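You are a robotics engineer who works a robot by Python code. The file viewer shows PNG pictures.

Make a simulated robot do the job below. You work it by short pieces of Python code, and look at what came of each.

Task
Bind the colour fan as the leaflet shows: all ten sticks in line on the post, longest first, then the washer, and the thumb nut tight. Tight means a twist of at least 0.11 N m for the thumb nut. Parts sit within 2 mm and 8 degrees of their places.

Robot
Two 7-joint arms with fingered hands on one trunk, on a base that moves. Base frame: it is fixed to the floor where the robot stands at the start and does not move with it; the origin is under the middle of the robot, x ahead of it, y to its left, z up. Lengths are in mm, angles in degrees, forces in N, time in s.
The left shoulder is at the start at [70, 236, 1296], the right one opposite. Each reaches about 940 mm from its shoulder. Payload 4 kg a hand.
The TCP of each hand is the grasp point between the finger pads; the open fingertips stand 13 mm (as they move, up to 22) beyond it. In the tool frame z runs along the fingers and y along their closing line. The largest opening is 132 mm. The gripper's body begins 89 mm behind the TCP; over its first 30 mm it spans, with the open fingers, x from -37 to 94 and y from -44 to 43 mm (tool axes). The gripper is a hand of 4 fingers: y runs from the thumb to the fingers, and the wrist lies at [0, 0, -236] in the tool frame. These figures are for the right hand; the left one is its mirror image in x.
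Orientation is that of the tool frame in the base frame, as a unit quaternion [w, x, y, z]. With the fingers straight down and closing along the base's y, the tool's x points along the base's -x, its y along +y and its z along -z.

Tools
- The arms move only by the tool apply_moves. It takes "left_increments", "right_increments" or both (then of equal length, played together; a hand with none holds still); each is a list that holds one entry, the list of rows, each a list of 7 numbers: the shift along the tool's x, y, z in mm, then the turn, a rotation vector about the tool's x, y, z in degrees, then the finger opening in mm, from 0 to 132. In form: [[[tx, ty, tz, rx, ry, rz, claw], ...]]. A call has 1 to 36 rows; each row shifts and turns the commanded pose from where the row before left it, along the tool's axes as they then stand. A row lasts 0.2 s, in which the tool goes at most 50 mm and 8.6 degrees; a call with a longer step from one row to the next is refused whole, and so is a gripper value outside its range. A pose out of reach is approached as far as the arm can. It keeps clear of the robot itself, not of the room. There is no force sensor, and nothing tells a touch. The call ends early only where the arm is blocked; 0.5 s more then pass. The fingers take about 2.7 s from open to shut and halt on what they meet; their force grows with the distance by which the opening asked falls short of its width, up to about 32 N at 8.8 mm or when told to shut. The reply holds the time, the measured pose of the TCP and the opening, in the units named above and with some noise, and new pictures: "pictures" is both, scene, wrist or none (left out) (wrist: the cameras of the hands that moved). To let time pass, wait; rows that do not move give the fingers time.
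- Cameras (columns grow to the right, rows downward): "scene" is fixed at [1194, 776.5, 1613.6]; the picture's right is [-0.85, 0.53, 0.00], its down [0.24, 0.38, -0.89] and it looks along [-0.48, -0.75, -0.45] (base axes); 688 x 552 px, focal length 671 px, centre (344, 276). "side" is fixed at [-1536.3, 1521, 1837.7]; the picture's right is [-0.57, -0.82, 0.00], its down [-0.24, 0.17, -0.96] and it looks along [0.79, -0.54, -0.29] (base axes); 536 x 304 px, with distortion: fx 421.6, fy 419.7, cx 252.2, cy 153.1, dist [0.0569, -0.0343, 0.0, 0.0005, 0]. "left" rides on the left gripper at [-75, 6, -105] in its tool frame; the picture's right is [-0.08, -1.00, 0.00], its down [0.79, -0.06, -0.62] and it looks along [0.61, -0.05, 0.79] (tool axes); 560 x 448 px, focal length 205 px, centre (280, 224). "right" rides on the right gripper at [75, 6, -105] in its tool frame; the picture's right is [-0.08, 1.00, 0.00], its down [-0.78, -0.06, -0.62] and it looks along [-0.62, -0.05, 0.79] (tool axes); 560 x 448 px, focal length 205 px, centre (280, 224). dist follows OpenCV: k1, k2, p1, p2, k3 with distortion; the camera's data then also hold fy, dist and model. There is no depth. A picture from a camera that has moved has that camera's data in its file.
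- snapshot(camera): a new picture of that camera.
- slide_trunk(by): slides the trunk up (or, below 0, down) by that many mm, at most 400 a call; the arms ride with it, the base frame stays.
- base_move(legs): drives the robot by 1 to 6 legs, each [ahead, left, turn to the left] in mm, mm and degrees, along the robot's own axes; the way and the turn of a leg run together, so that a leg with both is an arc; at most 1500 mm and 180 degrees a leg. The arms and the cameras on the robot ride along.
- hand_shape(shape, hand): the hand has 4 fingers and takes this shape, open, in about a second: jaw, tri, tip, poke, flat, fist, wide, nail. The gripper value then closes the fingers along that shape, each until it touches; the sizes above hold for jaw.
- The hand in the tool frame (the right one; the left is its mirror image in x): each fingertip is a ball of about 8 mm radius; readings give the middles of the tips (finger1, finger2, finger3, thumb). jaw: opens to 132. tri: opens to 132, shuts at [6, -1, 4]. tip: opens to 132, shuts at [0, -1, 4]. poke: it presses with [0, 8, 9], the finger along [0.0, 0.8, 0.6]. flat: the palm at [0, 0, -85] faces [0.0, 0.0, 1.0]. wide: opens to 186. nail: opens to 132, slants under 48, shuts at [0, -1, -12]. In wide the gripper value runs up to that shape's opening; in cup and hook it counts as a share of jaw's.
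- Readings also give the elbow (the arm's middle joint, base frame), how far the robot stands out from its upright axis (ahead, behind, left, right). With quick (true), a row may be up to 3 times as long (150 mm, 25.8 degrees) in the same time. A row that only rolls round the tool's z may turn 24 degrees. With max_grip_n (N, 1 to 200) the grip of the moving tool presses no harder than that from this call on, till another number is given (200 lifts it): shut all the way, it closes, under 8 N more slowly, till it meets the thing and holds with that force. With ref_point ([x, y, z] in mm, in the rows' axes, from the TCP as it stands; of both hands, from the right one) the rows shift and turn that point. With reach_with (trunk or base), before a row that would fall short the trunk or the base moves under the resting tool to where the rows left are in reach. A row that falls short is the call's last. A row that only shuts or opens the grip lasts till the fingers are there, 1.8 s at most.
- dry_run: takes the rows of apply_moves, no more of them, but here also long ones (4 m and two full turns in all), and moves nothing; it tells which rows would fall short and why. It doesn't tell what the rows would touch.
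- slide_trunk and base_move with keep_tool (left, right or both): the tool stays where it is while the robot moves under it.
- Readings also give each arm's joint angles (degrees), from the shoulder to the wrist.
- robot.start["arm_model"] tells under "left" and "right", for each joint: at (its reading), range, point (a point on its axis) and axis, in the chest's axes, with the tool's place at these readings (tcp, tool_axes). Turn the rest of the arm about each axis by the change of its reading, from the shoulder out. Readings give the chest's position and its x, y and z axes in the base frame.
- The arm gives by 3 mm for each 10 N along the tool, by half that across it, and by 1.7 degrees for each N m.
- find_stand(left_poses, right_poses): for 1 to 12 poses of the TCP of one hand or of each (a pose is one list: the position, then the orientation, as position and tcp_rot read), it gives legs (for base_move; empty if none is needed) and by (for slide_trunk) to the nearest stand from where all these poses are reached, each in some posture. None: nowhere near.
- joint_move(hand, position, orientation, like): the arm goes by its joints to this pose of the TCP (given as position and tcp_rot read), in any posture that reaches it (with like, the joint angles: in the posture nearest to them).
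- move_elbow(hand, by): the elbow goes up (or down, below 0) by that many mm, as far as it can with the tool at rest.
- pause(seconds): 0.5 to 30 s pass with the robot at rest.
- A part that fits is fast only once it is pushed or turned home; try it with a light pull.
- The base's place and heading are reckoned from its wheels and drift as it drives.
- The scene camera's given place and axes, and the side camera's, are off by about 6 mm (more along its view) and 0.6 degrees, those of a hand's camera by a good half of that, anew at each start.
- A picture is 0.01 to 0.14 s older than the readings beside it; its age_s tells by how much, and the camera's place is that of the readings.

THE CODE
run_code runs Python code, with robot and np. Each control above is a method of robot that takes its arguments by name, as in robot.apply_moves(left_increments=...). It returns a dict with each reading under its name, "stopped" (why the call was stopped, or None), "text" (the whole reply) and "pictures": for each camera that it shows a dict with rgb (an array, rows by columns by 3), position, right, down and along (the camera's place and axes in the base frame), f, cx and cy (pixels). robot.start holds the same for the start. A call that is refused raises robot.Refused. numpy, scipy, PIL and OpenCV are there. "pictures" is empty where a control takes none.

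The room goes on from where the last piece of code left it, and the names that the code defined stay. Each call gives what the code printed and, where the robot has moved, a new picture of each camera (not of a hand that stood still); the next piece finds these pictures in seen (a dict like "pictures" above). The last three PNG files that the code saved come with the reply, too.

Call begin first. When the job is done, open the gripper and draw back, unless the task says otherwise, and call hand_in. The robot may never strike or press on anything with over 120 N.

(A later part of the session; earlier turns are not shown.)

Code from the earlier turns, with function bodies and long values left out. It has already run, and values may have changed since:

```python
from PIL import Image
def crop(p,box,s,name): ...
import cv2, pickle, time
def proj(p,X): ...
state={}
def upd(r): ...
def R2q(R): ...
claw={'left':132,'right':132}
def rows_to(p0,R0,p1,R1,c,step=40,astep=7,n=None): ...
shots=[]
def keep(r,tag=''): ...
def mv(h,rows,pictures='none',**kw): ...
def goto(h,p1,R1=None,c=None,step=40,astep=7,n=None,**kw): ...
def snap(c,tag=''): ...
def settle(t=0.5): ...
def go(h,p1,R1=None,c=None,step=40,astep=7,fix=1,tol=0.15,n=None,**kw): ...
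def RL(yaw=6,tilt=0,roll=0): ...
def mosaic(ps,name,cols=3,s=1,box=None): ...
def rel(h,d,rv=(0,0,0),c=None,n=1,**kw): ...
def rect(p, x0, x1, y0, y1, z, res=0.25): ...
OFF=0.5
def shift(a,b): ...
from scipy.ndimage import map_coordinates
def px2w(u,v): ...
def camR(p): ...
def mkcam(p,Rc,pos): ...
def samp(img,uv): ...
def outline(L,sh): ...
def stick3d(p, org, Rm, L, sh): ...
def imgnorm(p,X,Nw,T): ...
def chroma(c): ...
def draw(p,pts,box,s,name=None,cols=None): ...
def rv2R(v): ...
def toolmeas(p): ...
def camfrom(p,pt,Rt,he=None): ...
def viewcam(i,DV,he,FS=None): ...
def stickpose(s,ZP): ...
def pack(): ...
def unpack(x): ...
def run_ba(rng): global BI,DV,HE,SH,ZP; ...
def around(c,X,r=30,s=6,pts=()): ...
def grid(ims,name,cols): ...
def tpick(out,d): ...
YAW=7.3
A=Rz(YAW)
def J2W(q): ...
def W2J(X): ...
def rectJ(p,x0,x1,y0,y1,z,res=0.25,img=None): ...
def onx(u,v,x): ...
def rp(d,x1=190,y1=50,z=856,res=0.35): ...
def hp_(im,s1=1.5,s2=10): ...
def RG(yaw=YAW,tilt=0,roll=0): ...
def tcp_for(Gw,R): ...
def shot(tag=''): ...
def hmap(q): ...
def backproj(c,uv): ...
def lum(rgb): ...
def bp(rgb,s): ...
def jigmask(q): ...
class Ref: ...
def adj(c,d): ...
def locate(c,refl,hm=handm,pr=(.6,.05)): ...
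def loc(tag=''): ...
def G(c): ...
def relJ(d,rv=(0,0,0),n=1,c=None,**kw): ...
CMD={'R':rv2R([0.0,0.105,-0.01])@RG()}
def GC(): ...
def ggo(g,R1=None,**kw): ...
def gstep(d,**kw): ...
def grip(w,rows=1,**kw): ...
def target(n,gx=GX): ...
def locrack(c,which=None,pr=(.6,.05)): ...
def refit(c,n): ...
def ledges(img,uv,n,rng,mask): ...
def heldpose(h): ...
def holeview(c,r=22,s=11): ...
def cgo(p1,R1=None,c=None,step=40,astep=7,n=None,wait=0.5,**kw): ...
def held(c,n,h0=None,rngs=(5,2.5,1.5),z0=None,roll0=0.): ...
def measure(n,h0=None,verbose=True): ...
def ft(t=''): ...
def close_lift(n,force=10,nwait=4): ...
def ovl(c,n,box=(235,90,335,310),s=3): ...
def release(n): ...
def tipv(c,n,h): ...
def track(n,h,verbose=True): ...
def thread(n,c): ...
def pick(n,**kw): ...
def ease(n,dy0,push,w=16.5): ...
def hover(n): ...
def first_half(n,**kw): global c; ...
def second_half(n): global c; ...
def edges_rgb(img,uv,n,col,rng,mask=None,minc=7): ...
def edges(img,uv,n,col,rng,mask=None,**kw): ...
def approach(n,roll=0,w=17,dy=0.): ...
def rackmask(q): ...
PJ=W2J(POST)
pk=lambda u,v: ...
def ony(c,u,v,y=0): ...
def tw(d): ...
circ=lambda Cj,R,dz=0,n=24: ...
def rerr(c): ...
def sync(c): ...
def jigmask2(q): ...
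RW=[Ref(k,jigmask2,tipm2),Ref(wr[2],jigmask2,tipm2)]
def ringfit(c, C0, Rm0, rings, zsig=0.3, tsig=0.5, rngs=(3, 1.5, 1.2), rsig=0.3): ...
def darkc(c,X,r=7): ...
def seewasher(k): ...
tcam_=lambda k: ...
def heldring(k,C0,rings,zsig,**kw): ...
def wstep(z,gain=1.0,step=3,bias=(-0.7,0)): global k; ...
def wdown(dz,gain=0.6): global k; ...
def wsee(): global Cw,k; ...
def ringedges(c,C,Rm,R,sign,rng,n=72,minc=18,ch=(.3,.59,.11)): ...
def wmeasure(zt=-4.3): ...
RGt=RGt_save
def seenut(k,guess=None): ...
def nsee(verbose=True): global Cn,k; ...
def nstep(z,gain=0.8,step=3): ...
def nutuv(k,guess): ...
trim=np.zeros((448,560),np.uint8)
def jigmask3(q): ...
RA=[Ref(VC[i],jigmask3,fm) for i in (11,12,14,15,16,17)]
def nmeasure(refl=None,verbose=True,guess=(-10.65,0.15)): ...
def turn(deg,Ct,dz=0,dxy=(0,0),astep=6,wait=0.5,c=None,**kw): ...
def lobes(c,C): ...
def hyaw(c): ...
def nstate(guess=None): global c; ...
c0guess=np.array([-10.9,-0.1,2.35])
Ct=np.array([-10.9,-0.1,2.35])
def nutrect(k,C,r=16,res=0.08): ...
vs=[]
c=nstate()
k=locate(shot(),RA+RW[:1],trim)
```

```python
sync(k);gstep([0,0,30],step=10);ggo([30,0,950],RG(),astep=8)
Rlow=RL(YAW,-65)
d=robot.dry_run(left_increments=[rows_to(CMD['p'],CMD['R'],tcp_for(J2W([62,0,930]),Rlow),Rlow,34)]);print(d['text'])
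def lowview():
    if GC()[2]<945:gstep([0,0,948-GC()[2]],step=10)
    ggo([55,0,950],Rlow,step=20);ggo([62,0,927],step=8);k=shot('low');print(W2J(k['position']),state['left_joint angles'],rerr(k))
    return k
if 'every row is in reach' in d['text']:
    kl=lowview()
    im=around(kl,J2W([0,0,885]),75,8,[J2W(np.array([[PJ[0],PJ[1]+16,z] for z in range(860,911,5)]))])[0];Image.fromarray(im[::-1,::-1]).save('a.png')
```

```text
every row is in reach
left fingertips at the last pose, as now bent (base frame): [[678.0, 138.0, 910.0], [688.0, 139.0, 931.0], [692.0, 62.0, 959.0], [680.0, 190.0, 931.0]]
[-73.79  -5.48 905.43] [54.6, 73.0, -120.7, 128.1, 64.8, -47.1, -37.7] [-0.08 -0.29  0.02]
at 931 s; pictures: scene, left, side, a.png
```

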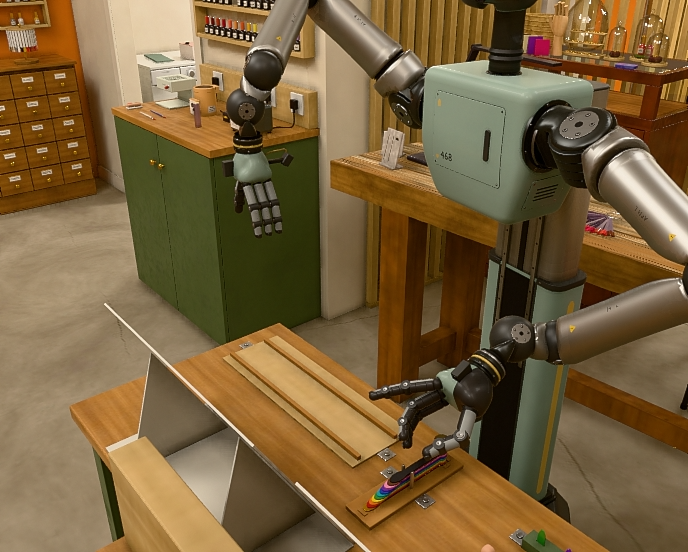

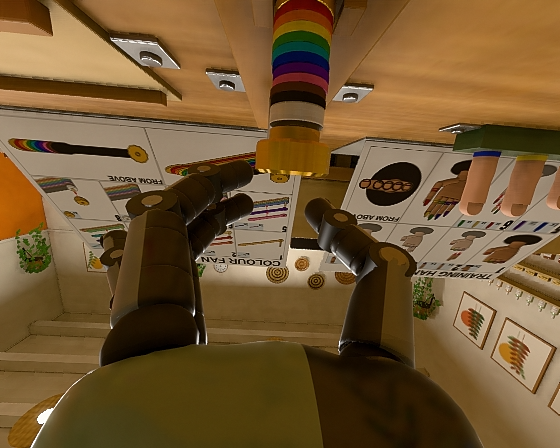

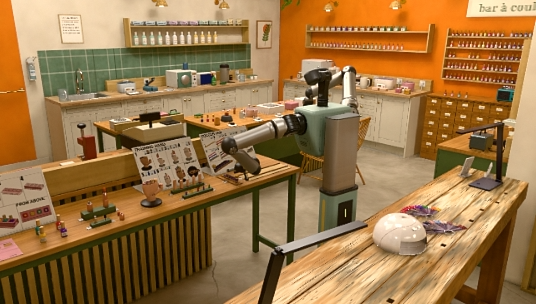

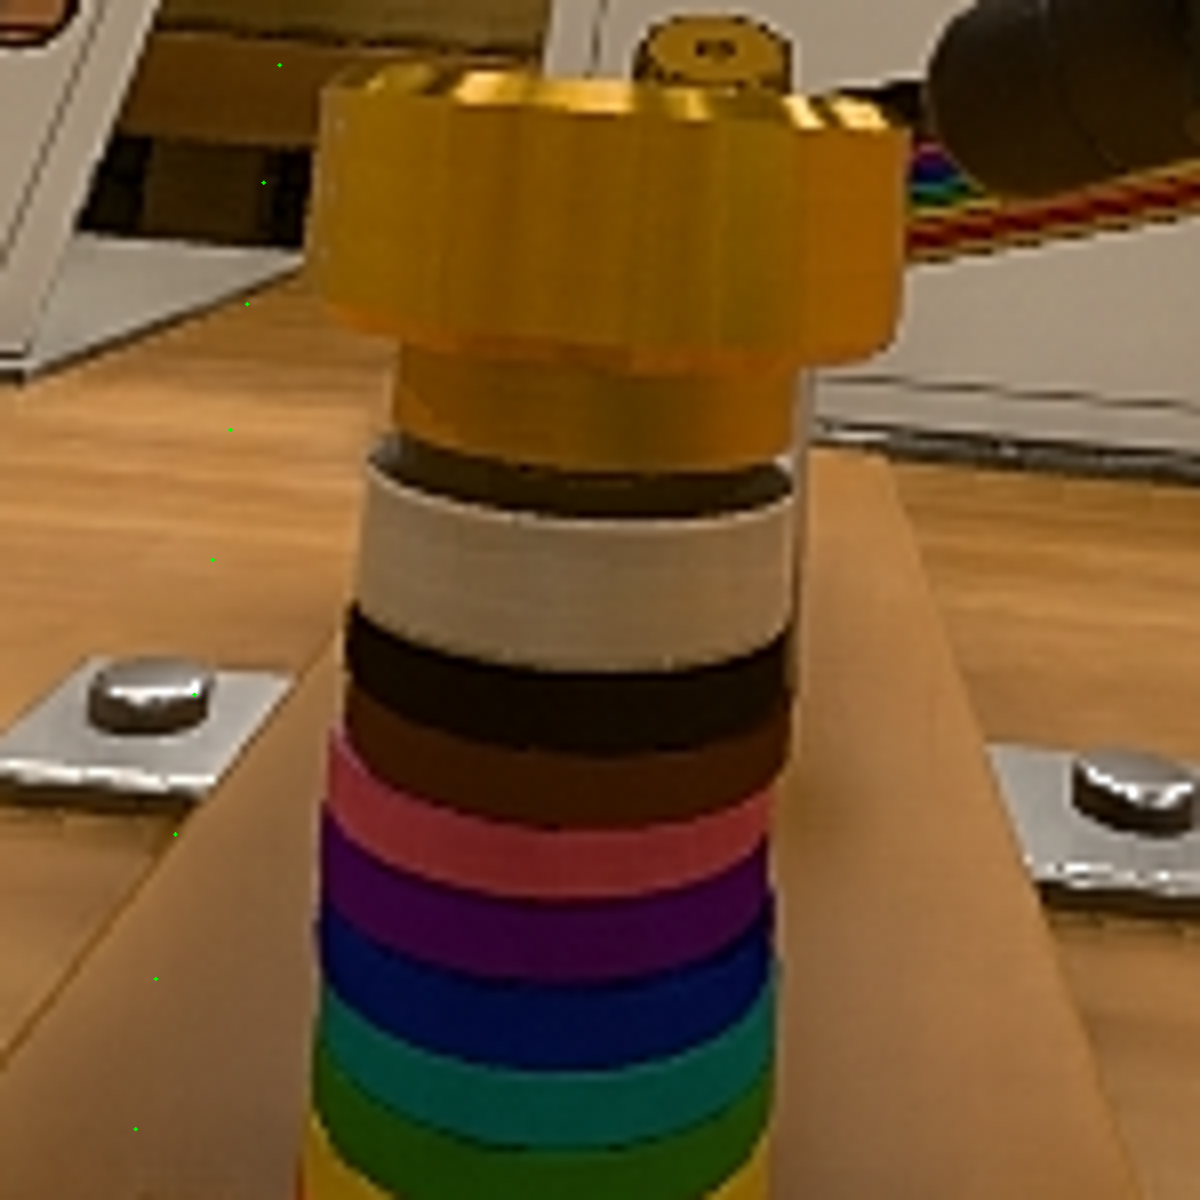

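```python
def upright():
    gstep([0,0,25],step=8);ggo([30,0,965],RG(),step=15);k=shot();print(state['left_joint angles'],rerr(k),G(k)-GC())
    j=state['left_joint angles']
    if j[4]>-40:
        p=tcp_for(J2W([30,0,1030]),RG());cgo(p,step=20)
        r=upd(robot.joint_move(hand='left',position=[float(x) for x in p],orientation=R2q(RG()),like=[115,58,-124,115,-68,10,55]));settle()
        k=shot();sync(k);print('joint move',state['left_joint angles'],G(k));ggo([30,0,965],RG(),step=15)
upright()
ggo([11,0,925],RG(),step=10);k=locate(shot(),RW,trim);print(G(k)-GC(),rerr(k),state['left_joint angles']);sync(k)
```

```text
[97.0, 64.7, -101.3, 110.0, -81.4, 2.8, 52.8] [ 0.12 -0.22  0.29] [-0.56  0.   -1.21]
[-0.86  0.82 -0.  ] [ 0.17 -0.33  0.25] [100.8, 65.4, -113.4, 113.1, -72.8, 0.4, 54.3]
at 937 s; pictures: scene, left, side
```

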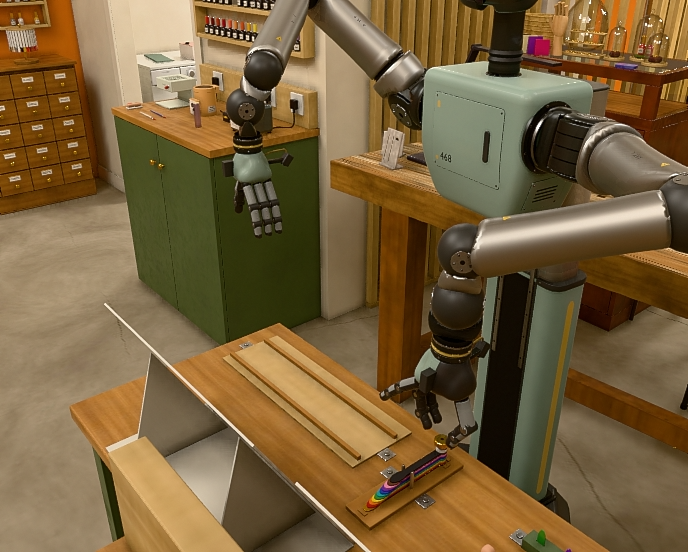

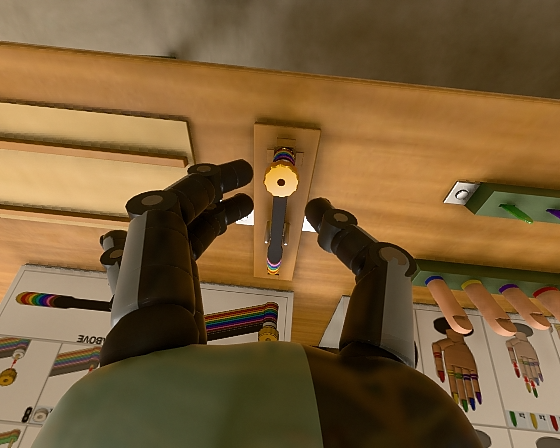

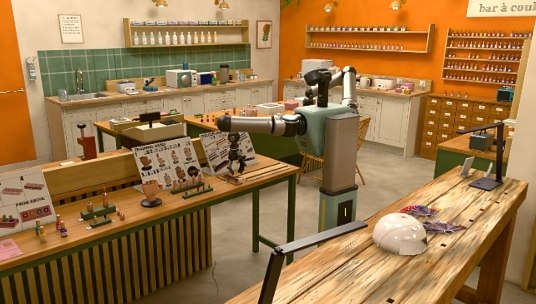

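```python
def lobes(c,C):
    tc=tcam_(c);a=np.radians(np.arange(-105,106,2.));D=np.c_[np.cos(a),np.sin(a)]@RGt[:,:2].T
    g=np.sqrt(c['rgb'].astype(np.float32));rs=np.arange(9.5,14,0.1)
    uv=proj(tc,C+rs[None,:,None]*D[:,None]);V=np.stack([map_coordinates(g[...,j],[uv[...,1]-OFF,uv[...,0]-OFF],order=3) for j in range(3)],-1)
    Gd=np.linalg.norm(V[:,8:]-V[:,:-8],axis=-1)**3;r=(Gd*rs[4:-4]).sum(1)/Gd.sum(1)
    from scipy.ndimage import uniform_filter1d
    r=r-uniform_filter1d(r,15,mode='nearest');z=(r*np.exp(-12j*a)).mean()*2
    return (-np.degrees(np.angle(z))/12)%30,abs(z)
print([np.round(lobes(p,nutuv(p,c0guess)[0]),2) for p in shots if p['tag']==''][-14:-4])
NTOP=[904.7]
def locany():
    k=shot();return locate(k,RW if abs(hyaw(k))<25 else RA+RW[:1],trim)
def regrasp(yaw0,force,gz=901.):
    global Ct,c0guess,c
    Ct=np.array([-10.7,0,4.05-(NTOP[0]-gz)]);c0guess=Ct.copy()
    if claw['left']<30:grip(34,3,max_grip_n=10)
    if GC()[2]<912:gstep([0,0,914-GC()[2]],step=5)
    x=CMD['R'][:,0]@A;turn(yaw0-np.degrees(np.arctan2(x[1],x[0])),Ct,astep=8)
    k=locany();sync(k);R=RG(YAW+yaw0)
    def aim(z):return J2W([PJ[0],PJ[1],z])-R@Ct
    cgo(aim(NTOP[0]+7),R,step=4);k=locany()
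    for i in range(3):
        e=aim(NTOP[0])-(k['pt']+k['Rt']@Ct-R@Ct)
        if i and np.linalg.norm(e[:2])<0.6 and abs(e[2])<0.8:break
        cgo(CMD['p']+e*(1 if i==0 else 0.6),R,step=2.5);k=locany()
    c=nstate();mv('left',[[0,0,0,0,0,0,0]]*2,max_grip_n=force);settle(1.5);ft('gripped');c=nstate();return c
def stroke(n,deg=-25,pitch=0.9,stop=True):
    global c
    vs=[nutrect(c,c['C'],res=0.1)];tot=0
    for i in range(n):
        e=W2J(c['pt']+c['Rt']@Ct)-PJ;l0=c['lob'][0]
        turn(deg,Ct,dxy=-0.4*e[:2],dz=deg/360*pitch,astep=5);c=nstate();vs.append(nutrect(c,c['C'],res=0.1))
        sl=(c['lob'][0]-l0+15)%30-15
        if stop and abs(sl)>3.2:print('slip?',sl);break
    return vs
c=regrasp(100,7);vs=stroke(8,-23);grid(vs,'a.png',5)
```

```text
[array([10.87,  0.33]), array([10.88,  0.33]), array([11.32,  0.31]), array([12.11,  0.33]), array([11.18,  0.3 ]), array([12.55,  0.3 ]), array([11.94,  0.2 ]), array([10.39,  0.26]), array([10.86,  0.29]), array([11.14,  0.23])]
yaw 100.10 (cmd err 0.10) top-post [0.69 0.57 4.71] ray z 905.73 miss 0.76 uv [279.33 198.24] lobe 26.5 (0.32) ncc 0.59 G-GC [ 0.48 -0.09  0.08] j7 155.9
gripped 949.4 12.4 [[-22.7, 15.1, 4.9], [0.4, 13.8, 4.4], [23.1, 83.4, 0.9], [0.1, -16.7, 4.3]]
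yaw 100.09 (cmd err 0.09) top-post [ 0.56 -0.27  4.63] ray z 904.31 miss 0.51 uv [279.86 196.98] lobe 28.0 (0.39) ncc 0.59 G-GC [0.43 0.01 0.03] j7 155.9
yaw 77.26 (cmd err 0.26) top-post [-0.25 -0.94  4.07] ray z 902.66 miss 0.00 uv [279.71 195.42] lobe 4.5 (0.31) ncc 0.67 G-GC [-0.12  0.82 -0.51] j7 131.1
slip? 6.500984882637802
at 951 s; pictures: scene, left, side, a.png
```

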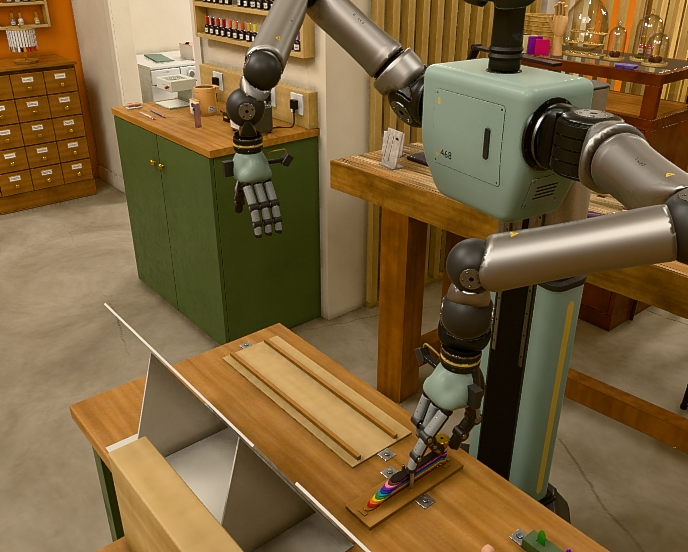

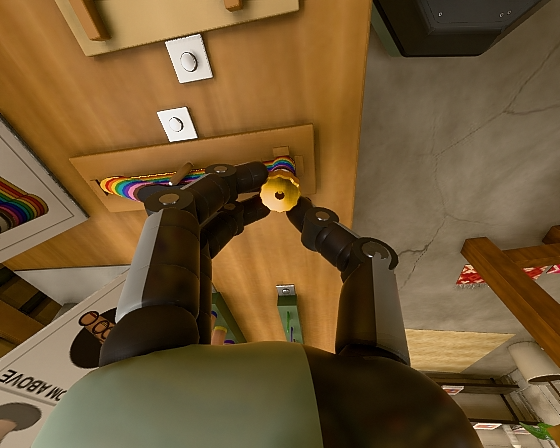

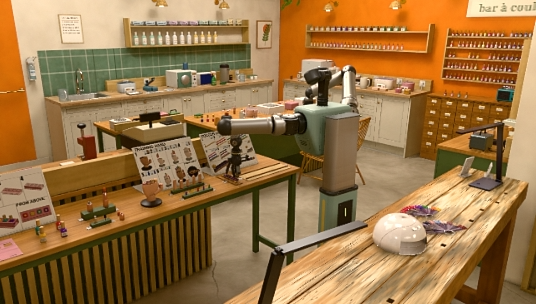

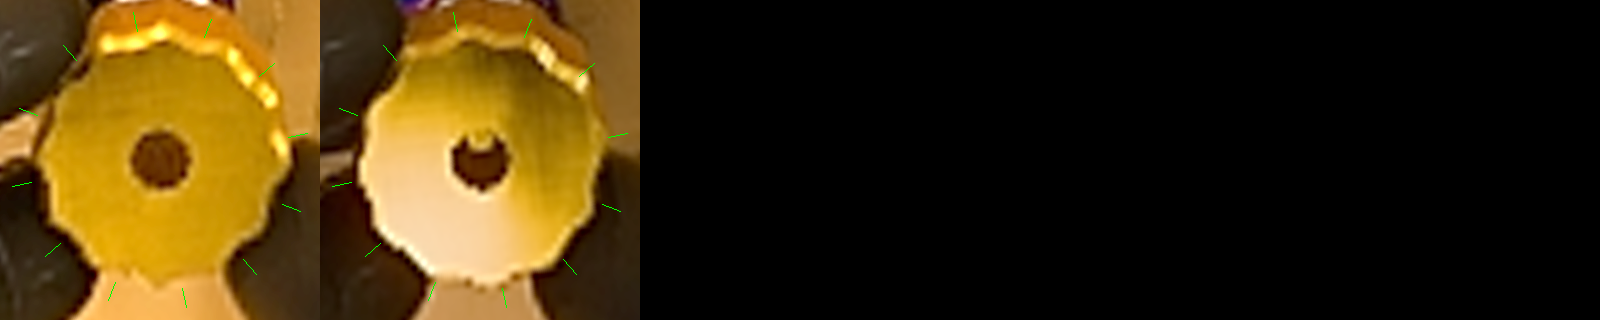

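```python
ss=shots[-3:]
grid([draw(k,[],(240,140,320,225),7) for k in ss],'a.png',3)
print(state['left_fingertips'])
sc=robot.snapshot(camera='scene')['pictures']['scene'];crop(sc,(360,400,480,520),8,'b.png')
```

```text
[[-23.0, 15.5, 5.0], [0.5, 13.0, 5.2], [23.0, 79.4, 3.1], [-0.4, -13.9, 3.0]]
at 951 s; pictures: a.png, b.png
```

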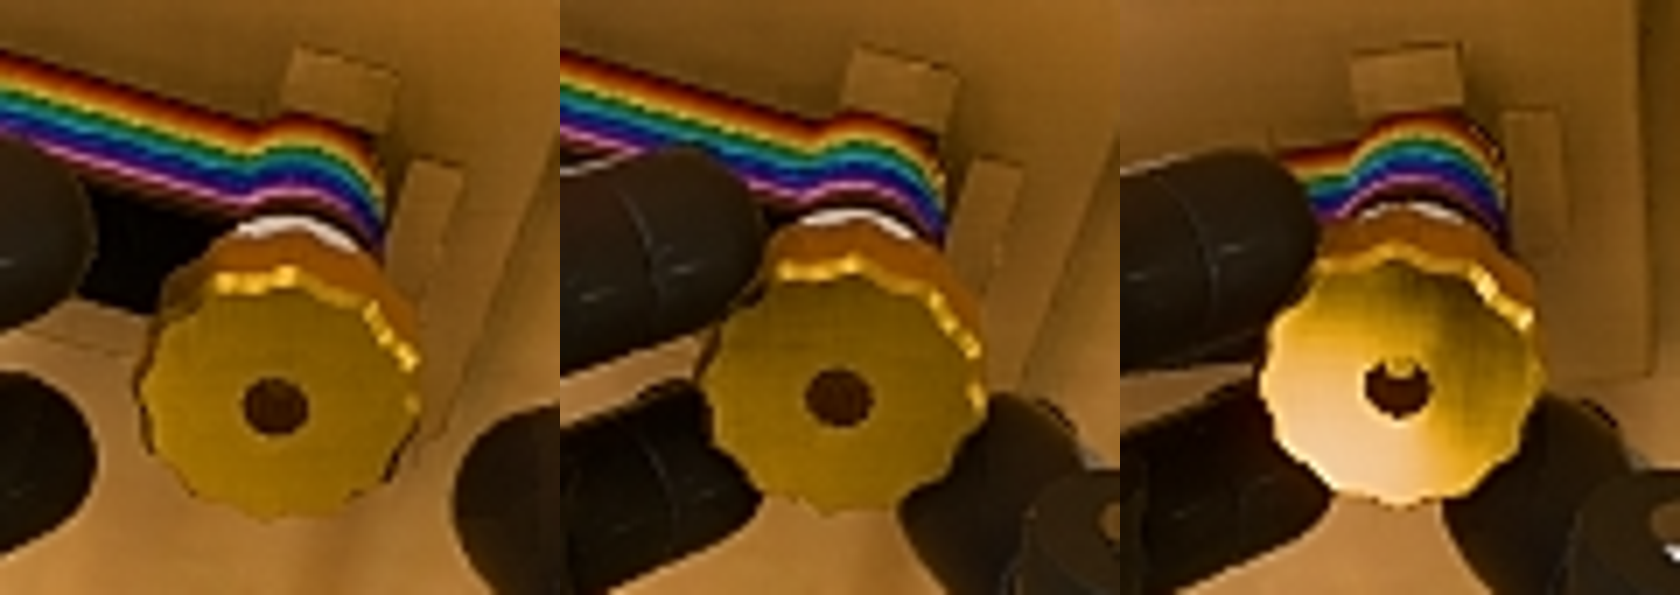

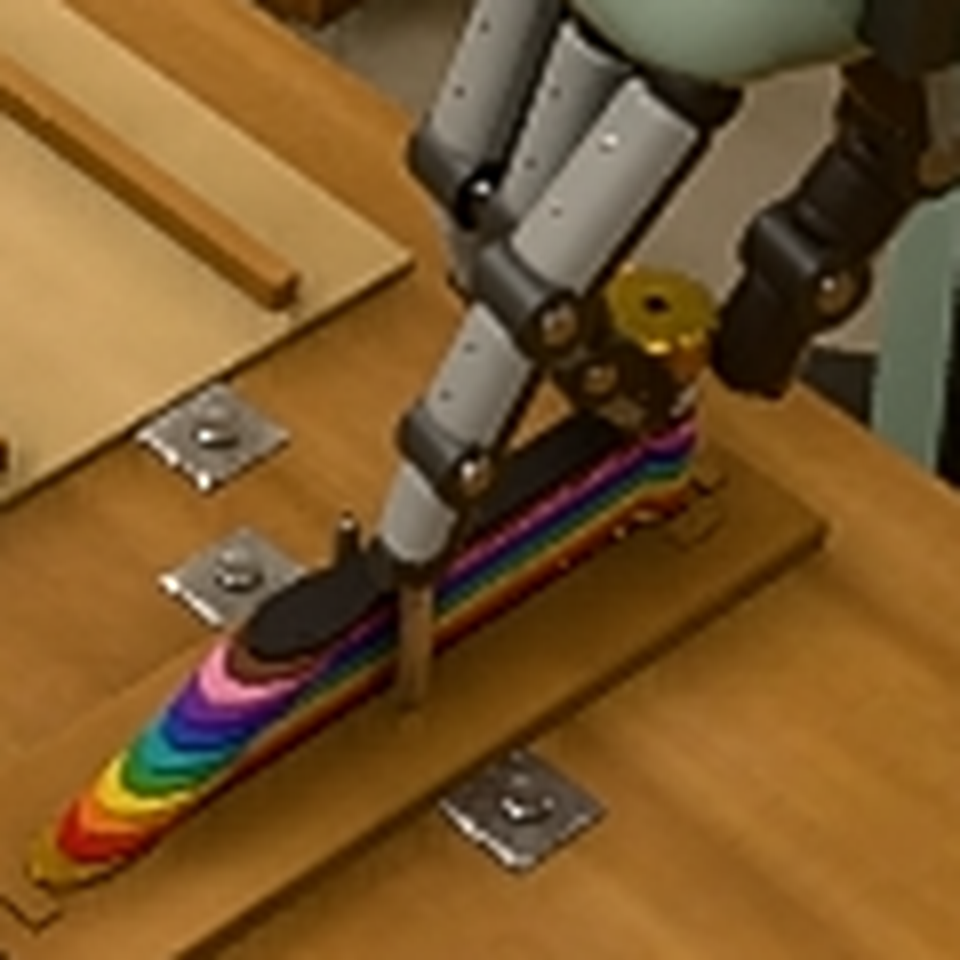

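```python
import inspect
nstate()
ft('now')
k=shot()
Image.fromarray(k['rgb']).resize((1120,896),Image.LANCZOS).save('a.png')
```

```text
yaw 77.26 (cmd err 0.26) top-post [-0.25 -0.94  4.07] ray z 902.65 miss 0.00 uv [279.71 195.41] lobe 4.5 (0.31) ncc 0.67 G-GC [-0.12  0.82 -0.51] j7 131.1
now 951.4 12.2 [[-23.0, 15.5, 5.0], [0.5, 13.0, 5.2], [23.0, 79.4, 3.1], [-0.4, -13.9, 3.0]]
at 951 s; pictures: a.png
```

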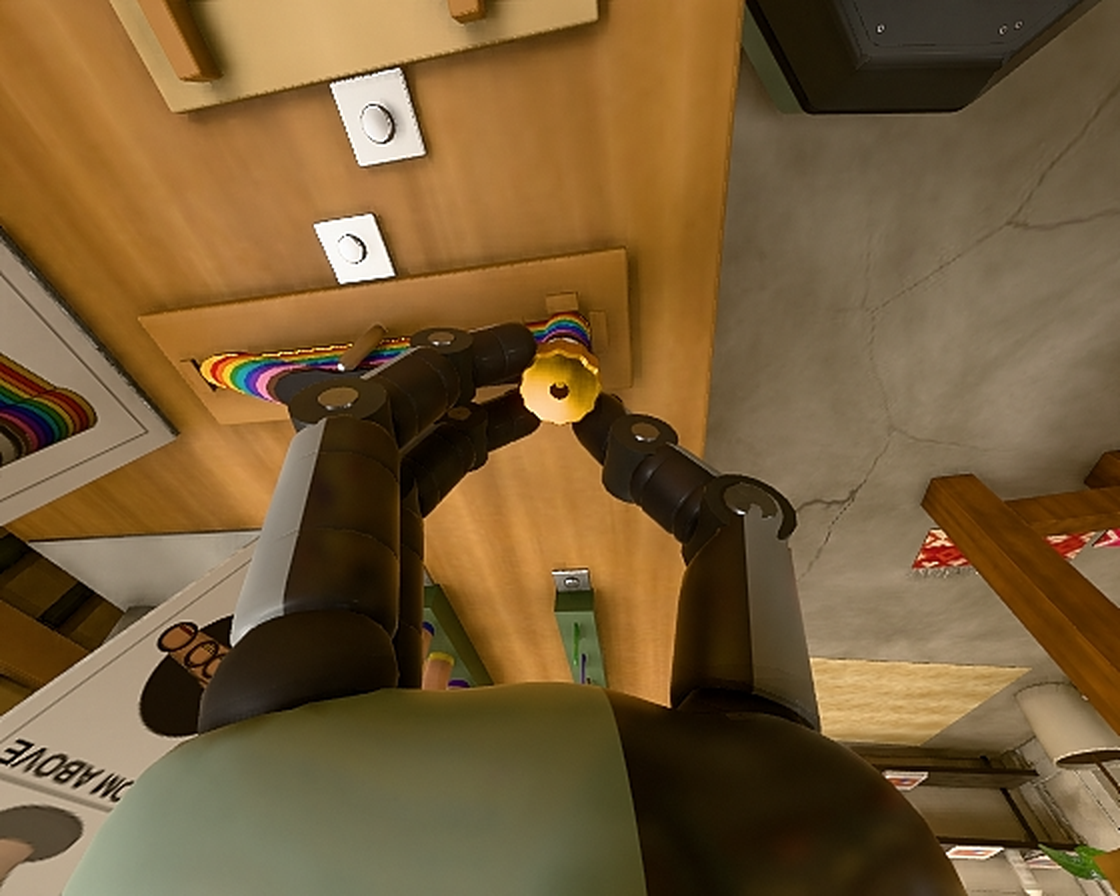

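```python
vs=stroke(4,deg=-23,pitch=0.9,stop=True)
ft('after')
grid(vs,'a.png',3)
draw(c,[],(200,130,360,260),6,'b.png')
```

```text
yaw 54.39 (cmd err 0.39) top-post [-0.77 -1.44  3.89] ray z 901.39 miss 0.26 uv [279.71 195.65] lobe 5.5 (0.35) ncc 0.72 G-GC [-0.19  0.58 -0.66] j7 106.8
yaw 31.39 (cmd err 0.39) top-post [-0.61 -0.69  3.28] ray z 902.06 miss 0.30 uv [280.01 195.75] lobe 5.5 (0.34) ncc 0.76 G-GC [ 0.54  1.   -1.13] j7 83.2
yaw 8.42 (cmd err 0.42) top-post [-1.69 -0.15  4.21] ray z 901.60 miss 0.05 uv [280.37 195.9 ] lobe 5.0 (0.34) ncc 0.85 G-GC [ 0.01  1.04 -0.09] j7 60.0
yaw -14.94 (cmd err 0.06) top-post [-0.56 -0.44  3.06] ray z 902.61 miss 0.58 uv [280.52 196.18] lobe 4.7 (0.33) ncc 0.83 G-GC [ 0.92  0.17 -1.11] j7 37.1
after 958.8 11.9 [[-22.7, 15.6, 5.6], [-1.2, 12.1, 5.1], [23.0, 79.4, 3.1], [-0.4, -13.9, 3.0]]
at 959 s; pictures: scene, left, side, a.png, b.png
```

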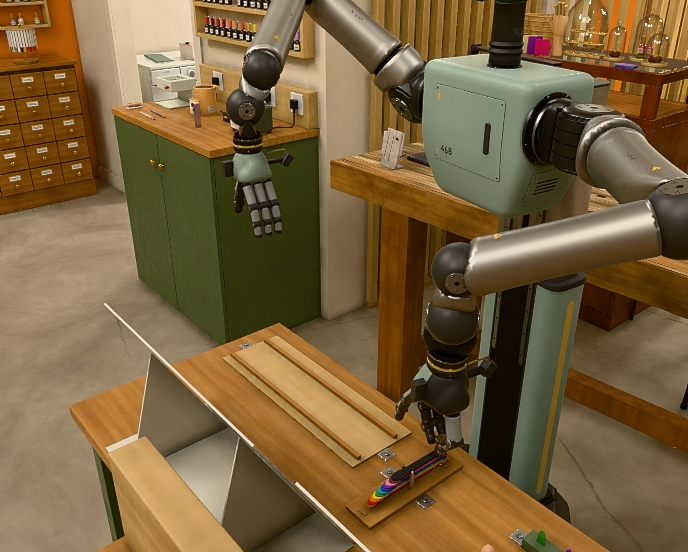

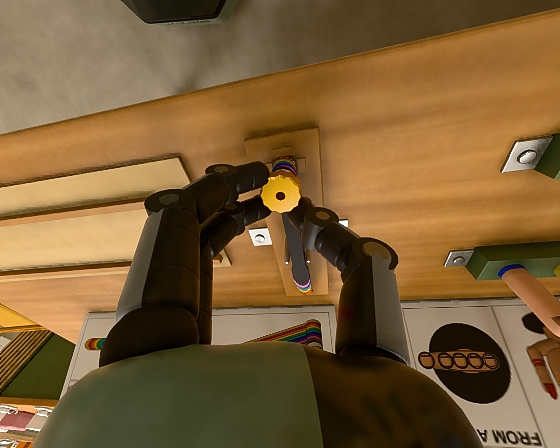

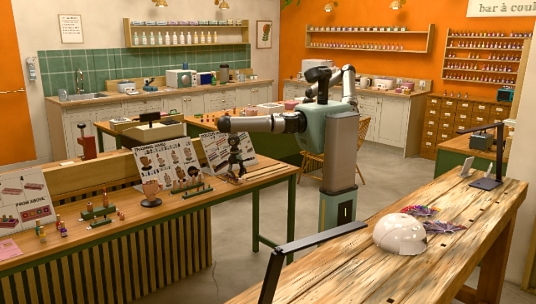

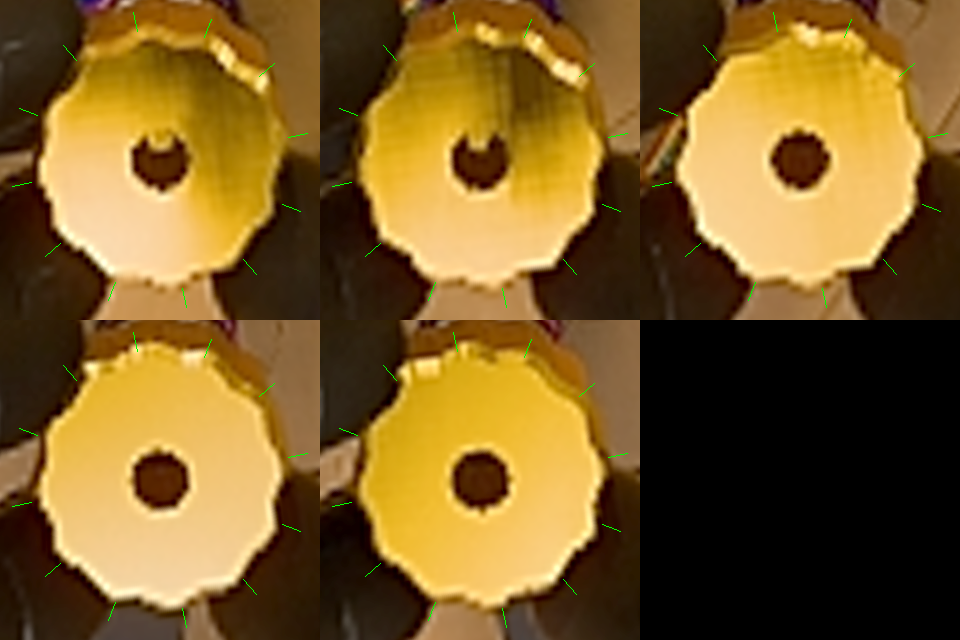

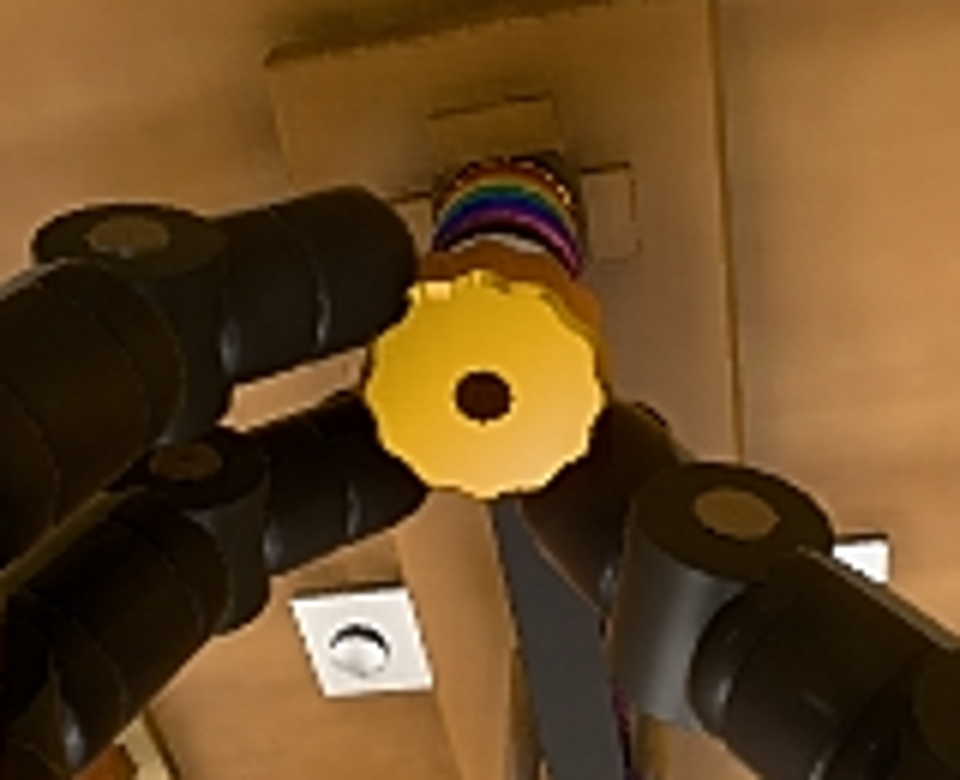

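```python
vs=stroke(5,deg=-23,pitch=0.9,stop=True)
ft('after')
grid(vs,'a.png',3)
draw(c,[],(200,130,360,260),6,'b.png')
```

```text
yaw -37.67 (cmd err 0.33) top-post [-0.16  1.42  3.44] ray z 901.98 miss 1.02 uv [281.99 195.68] lobe 6.4 (0.34) ncc 0.56 G-GC [ 1.31  0.41 -0.73] j7 15.5
yaw -60.86 (cmd err 0.14) top-post [0.14 1.97 3.33] ray z 900.74 miss 1.07 uv [282.19 195.74] lobe 6.3 (0.36) ncc 0.61 G-GC [ 1.09  0.58 -0.83] j7 -6.4
yaw -83.72 (cmd err 0.28) top-post [-0.16  1.07  2.78] ray z 901.20 miss 0.07 uv [281.   195.61] lobe 6.4 (0.30) ncc 0.57 G-GC [ 0.92 -0.14 -1.28] j7 -27.1
yaw -106.80 (cmd err 0.20) top-post [-0.7   1.09  2.68] ray z 901.53 miss 1.01 uv [280.62 195.96] lobe 5.5 (0.21) ncc 0.62 G-GC [-0.03 -0.12 -1.41] j7 -48.2
yaw -129.61 (cmd err 0.39) top-post [0.22 1.13 1.72] ray z 900.29 miss 0.58 uv [280.17 196.26] lobe 6.2 (0.28) ncc 0.72 G-GC [ 0.33 -0.02 -2.24] j7 -69.8
after 968.2 11.8 [[-23.6, 14.7, 4.9], [-0.5, 11.6, 5.2], [22.6, 77.8, 2.9], [0.6, -14.1, 2.7]]
at 968 s; pictures: scene, left, side, a.png, b.png
```

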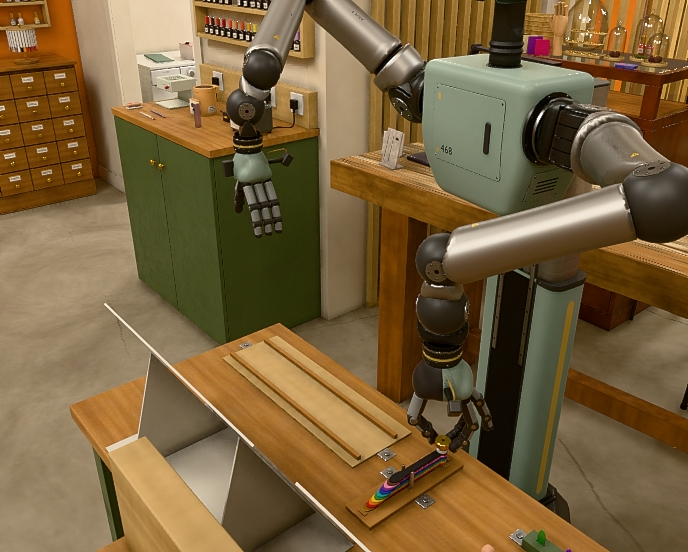

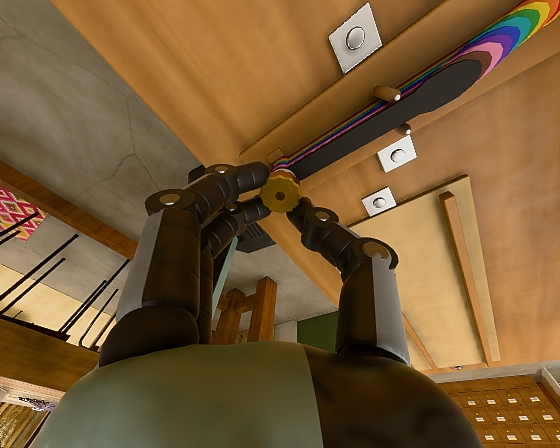

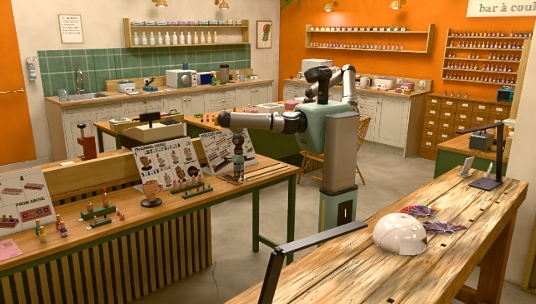

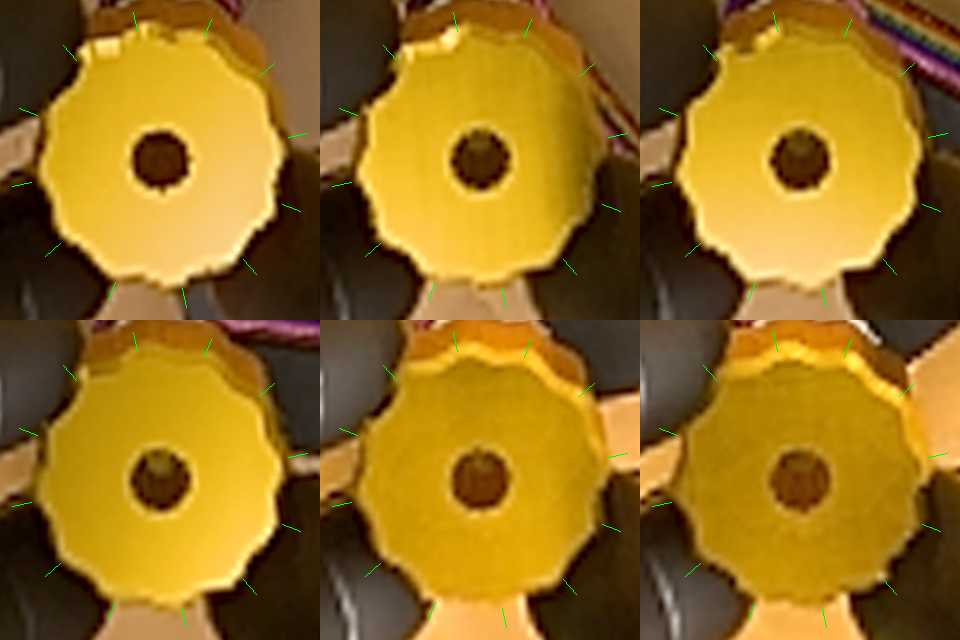

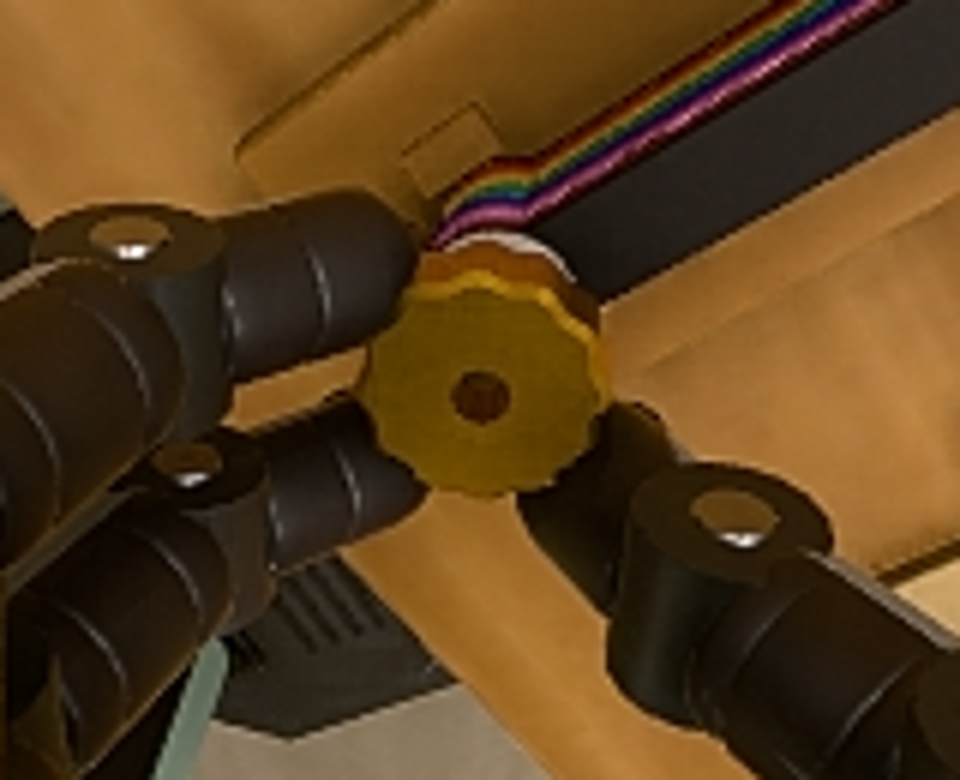

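```python
vs=stroke(3,deg=-23,pitch=0.9,stop=True)
ft('after')
grid(vs,'a.png',2)
draw(c,[],(200,130,360,260),6,'b.png')
```

```text
yaw -152.74 (cmd err 0.26) top-post [0.2  0.31 1.77] ray z 901.49 miss 0.19 uv [279.99 197.03] lobe 7.6 (0.28) ncc 0.73 G-GC [ 0.27 -0.4  -2.12] j7 -91.3
yaw -175.75 (cmd err 0.25) top-post [-0.04  0.33  1.74] ray z 902.03 miss 0.33 uv [280.68 196.93] lobe 7.1 (0.28) ncc 0.68 G-GC [-0.48  0.06 -2.13] j7 -114.0
yaw 161.13 (cmd err 0.13) top-post [-0.04 -0.88  1.89] ray z 901.70 miss 0.84 uv [281.48 197.02] lobe 6.8 (0.24) ncc 0.60 G-GC [-0.58 -0.27 -1.84] j7 -137.1
after 973.9 10.5 [[-23.0, 15.3, 3.4], [-0.5, 11.6, 5.2], [23.4, 78.3, 3.9], [-0.1, -14.3, 3.4]]
at 974 s; pictures: scene, left, side, a.png, b.png
```

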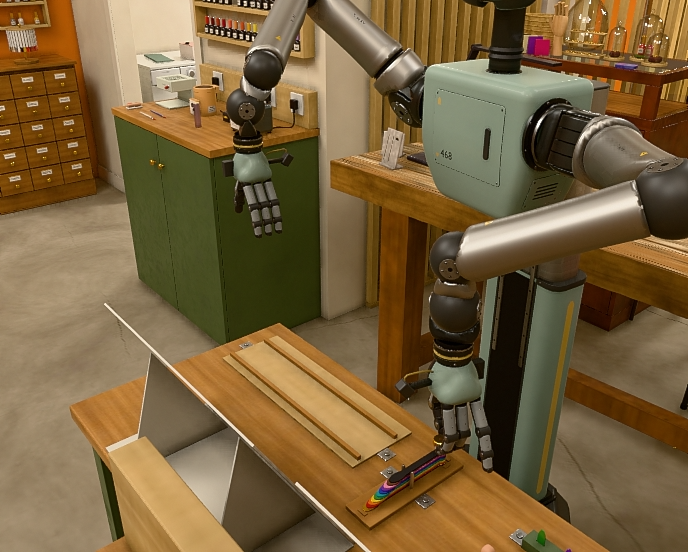

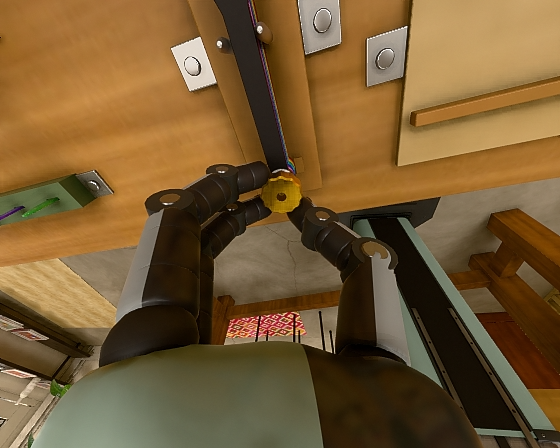

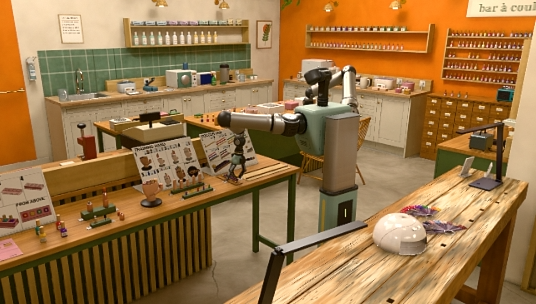

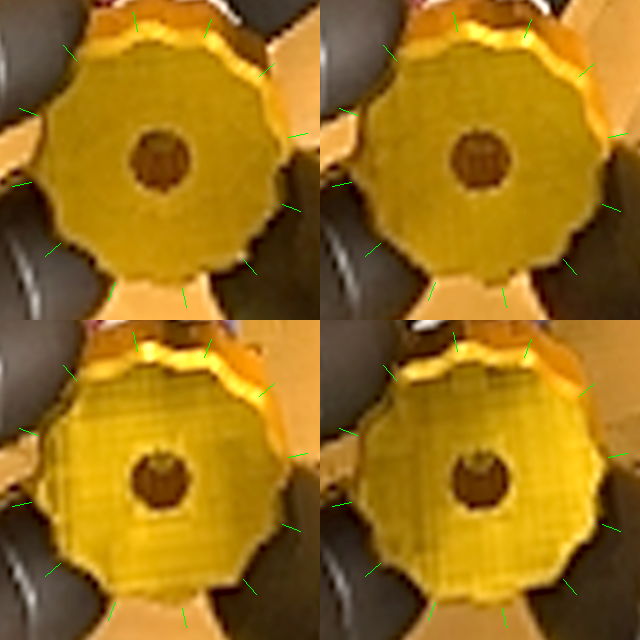

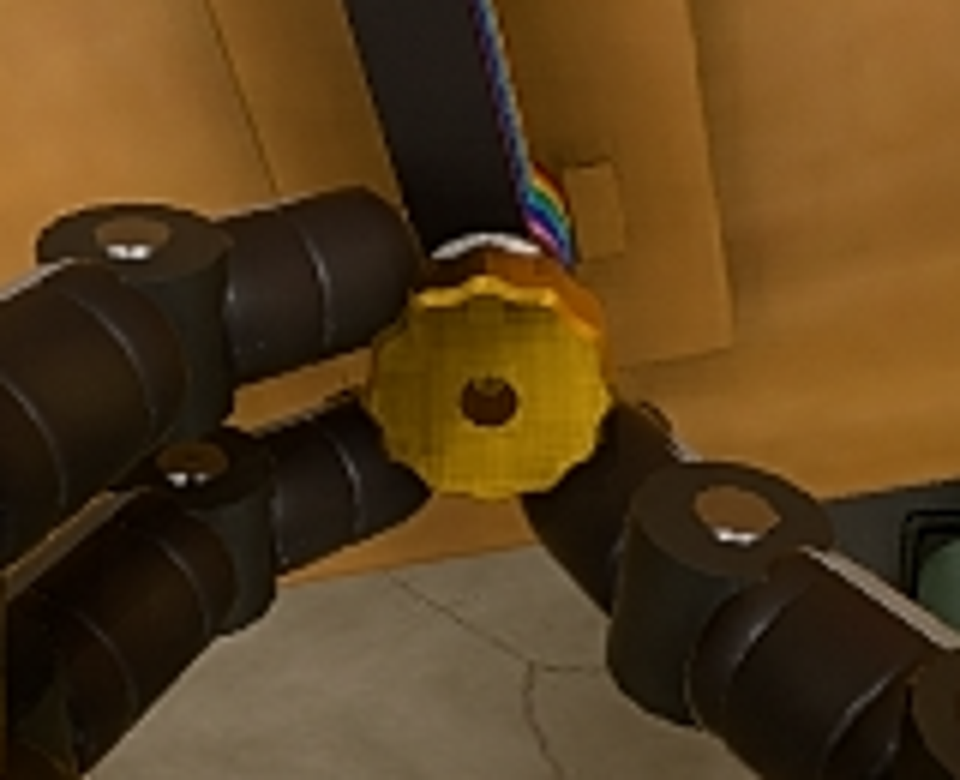

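```python
grip(34,3,max_grip_n=10);settle(0.5);ft('open')
gstep([0,0,916-GC()[2]],step=5)
x=CMD['R'][:,0]@A;print(np.degrees(np.arctan2(x[1],x[0])))
turn(199,Ct,astep=8)
k=locany();sync(k);print(state['left_joint angles'],G(k),hyaw(k))
kl2=lowview()
im=around(kl2,J2W([0,0,885]),75,8)[0]; Image.fromarray(im[::-1,::-1]).save('a.png')
im=around(kl,J2W([0,0,885]),75,8)[0]; Image.fromarray(im[::-1,::-1]).save('b.png')
```

```text
open 976.6 34.7 [[-23.1, 25.0, 5.8], [0.3, 24.5, 4.3], [23.5, 101.3, -11.7], [0.7, -26.8, 3.4]]
160.99999999999997
[97.5, 65.2, -111.3, 111.9, -72.4, -0.3, 53.5] [ 10.54  -0.02 914.29] 0.33812182850033823
[-72.8   -5.08 904.74] [57.1, 72.9, -123.1, 127.9, 64.4, -47.7, -36.6] [-0.04  0.05  0.04]
at 992 s; pictures: scene, left, side, a.png, b.png
```

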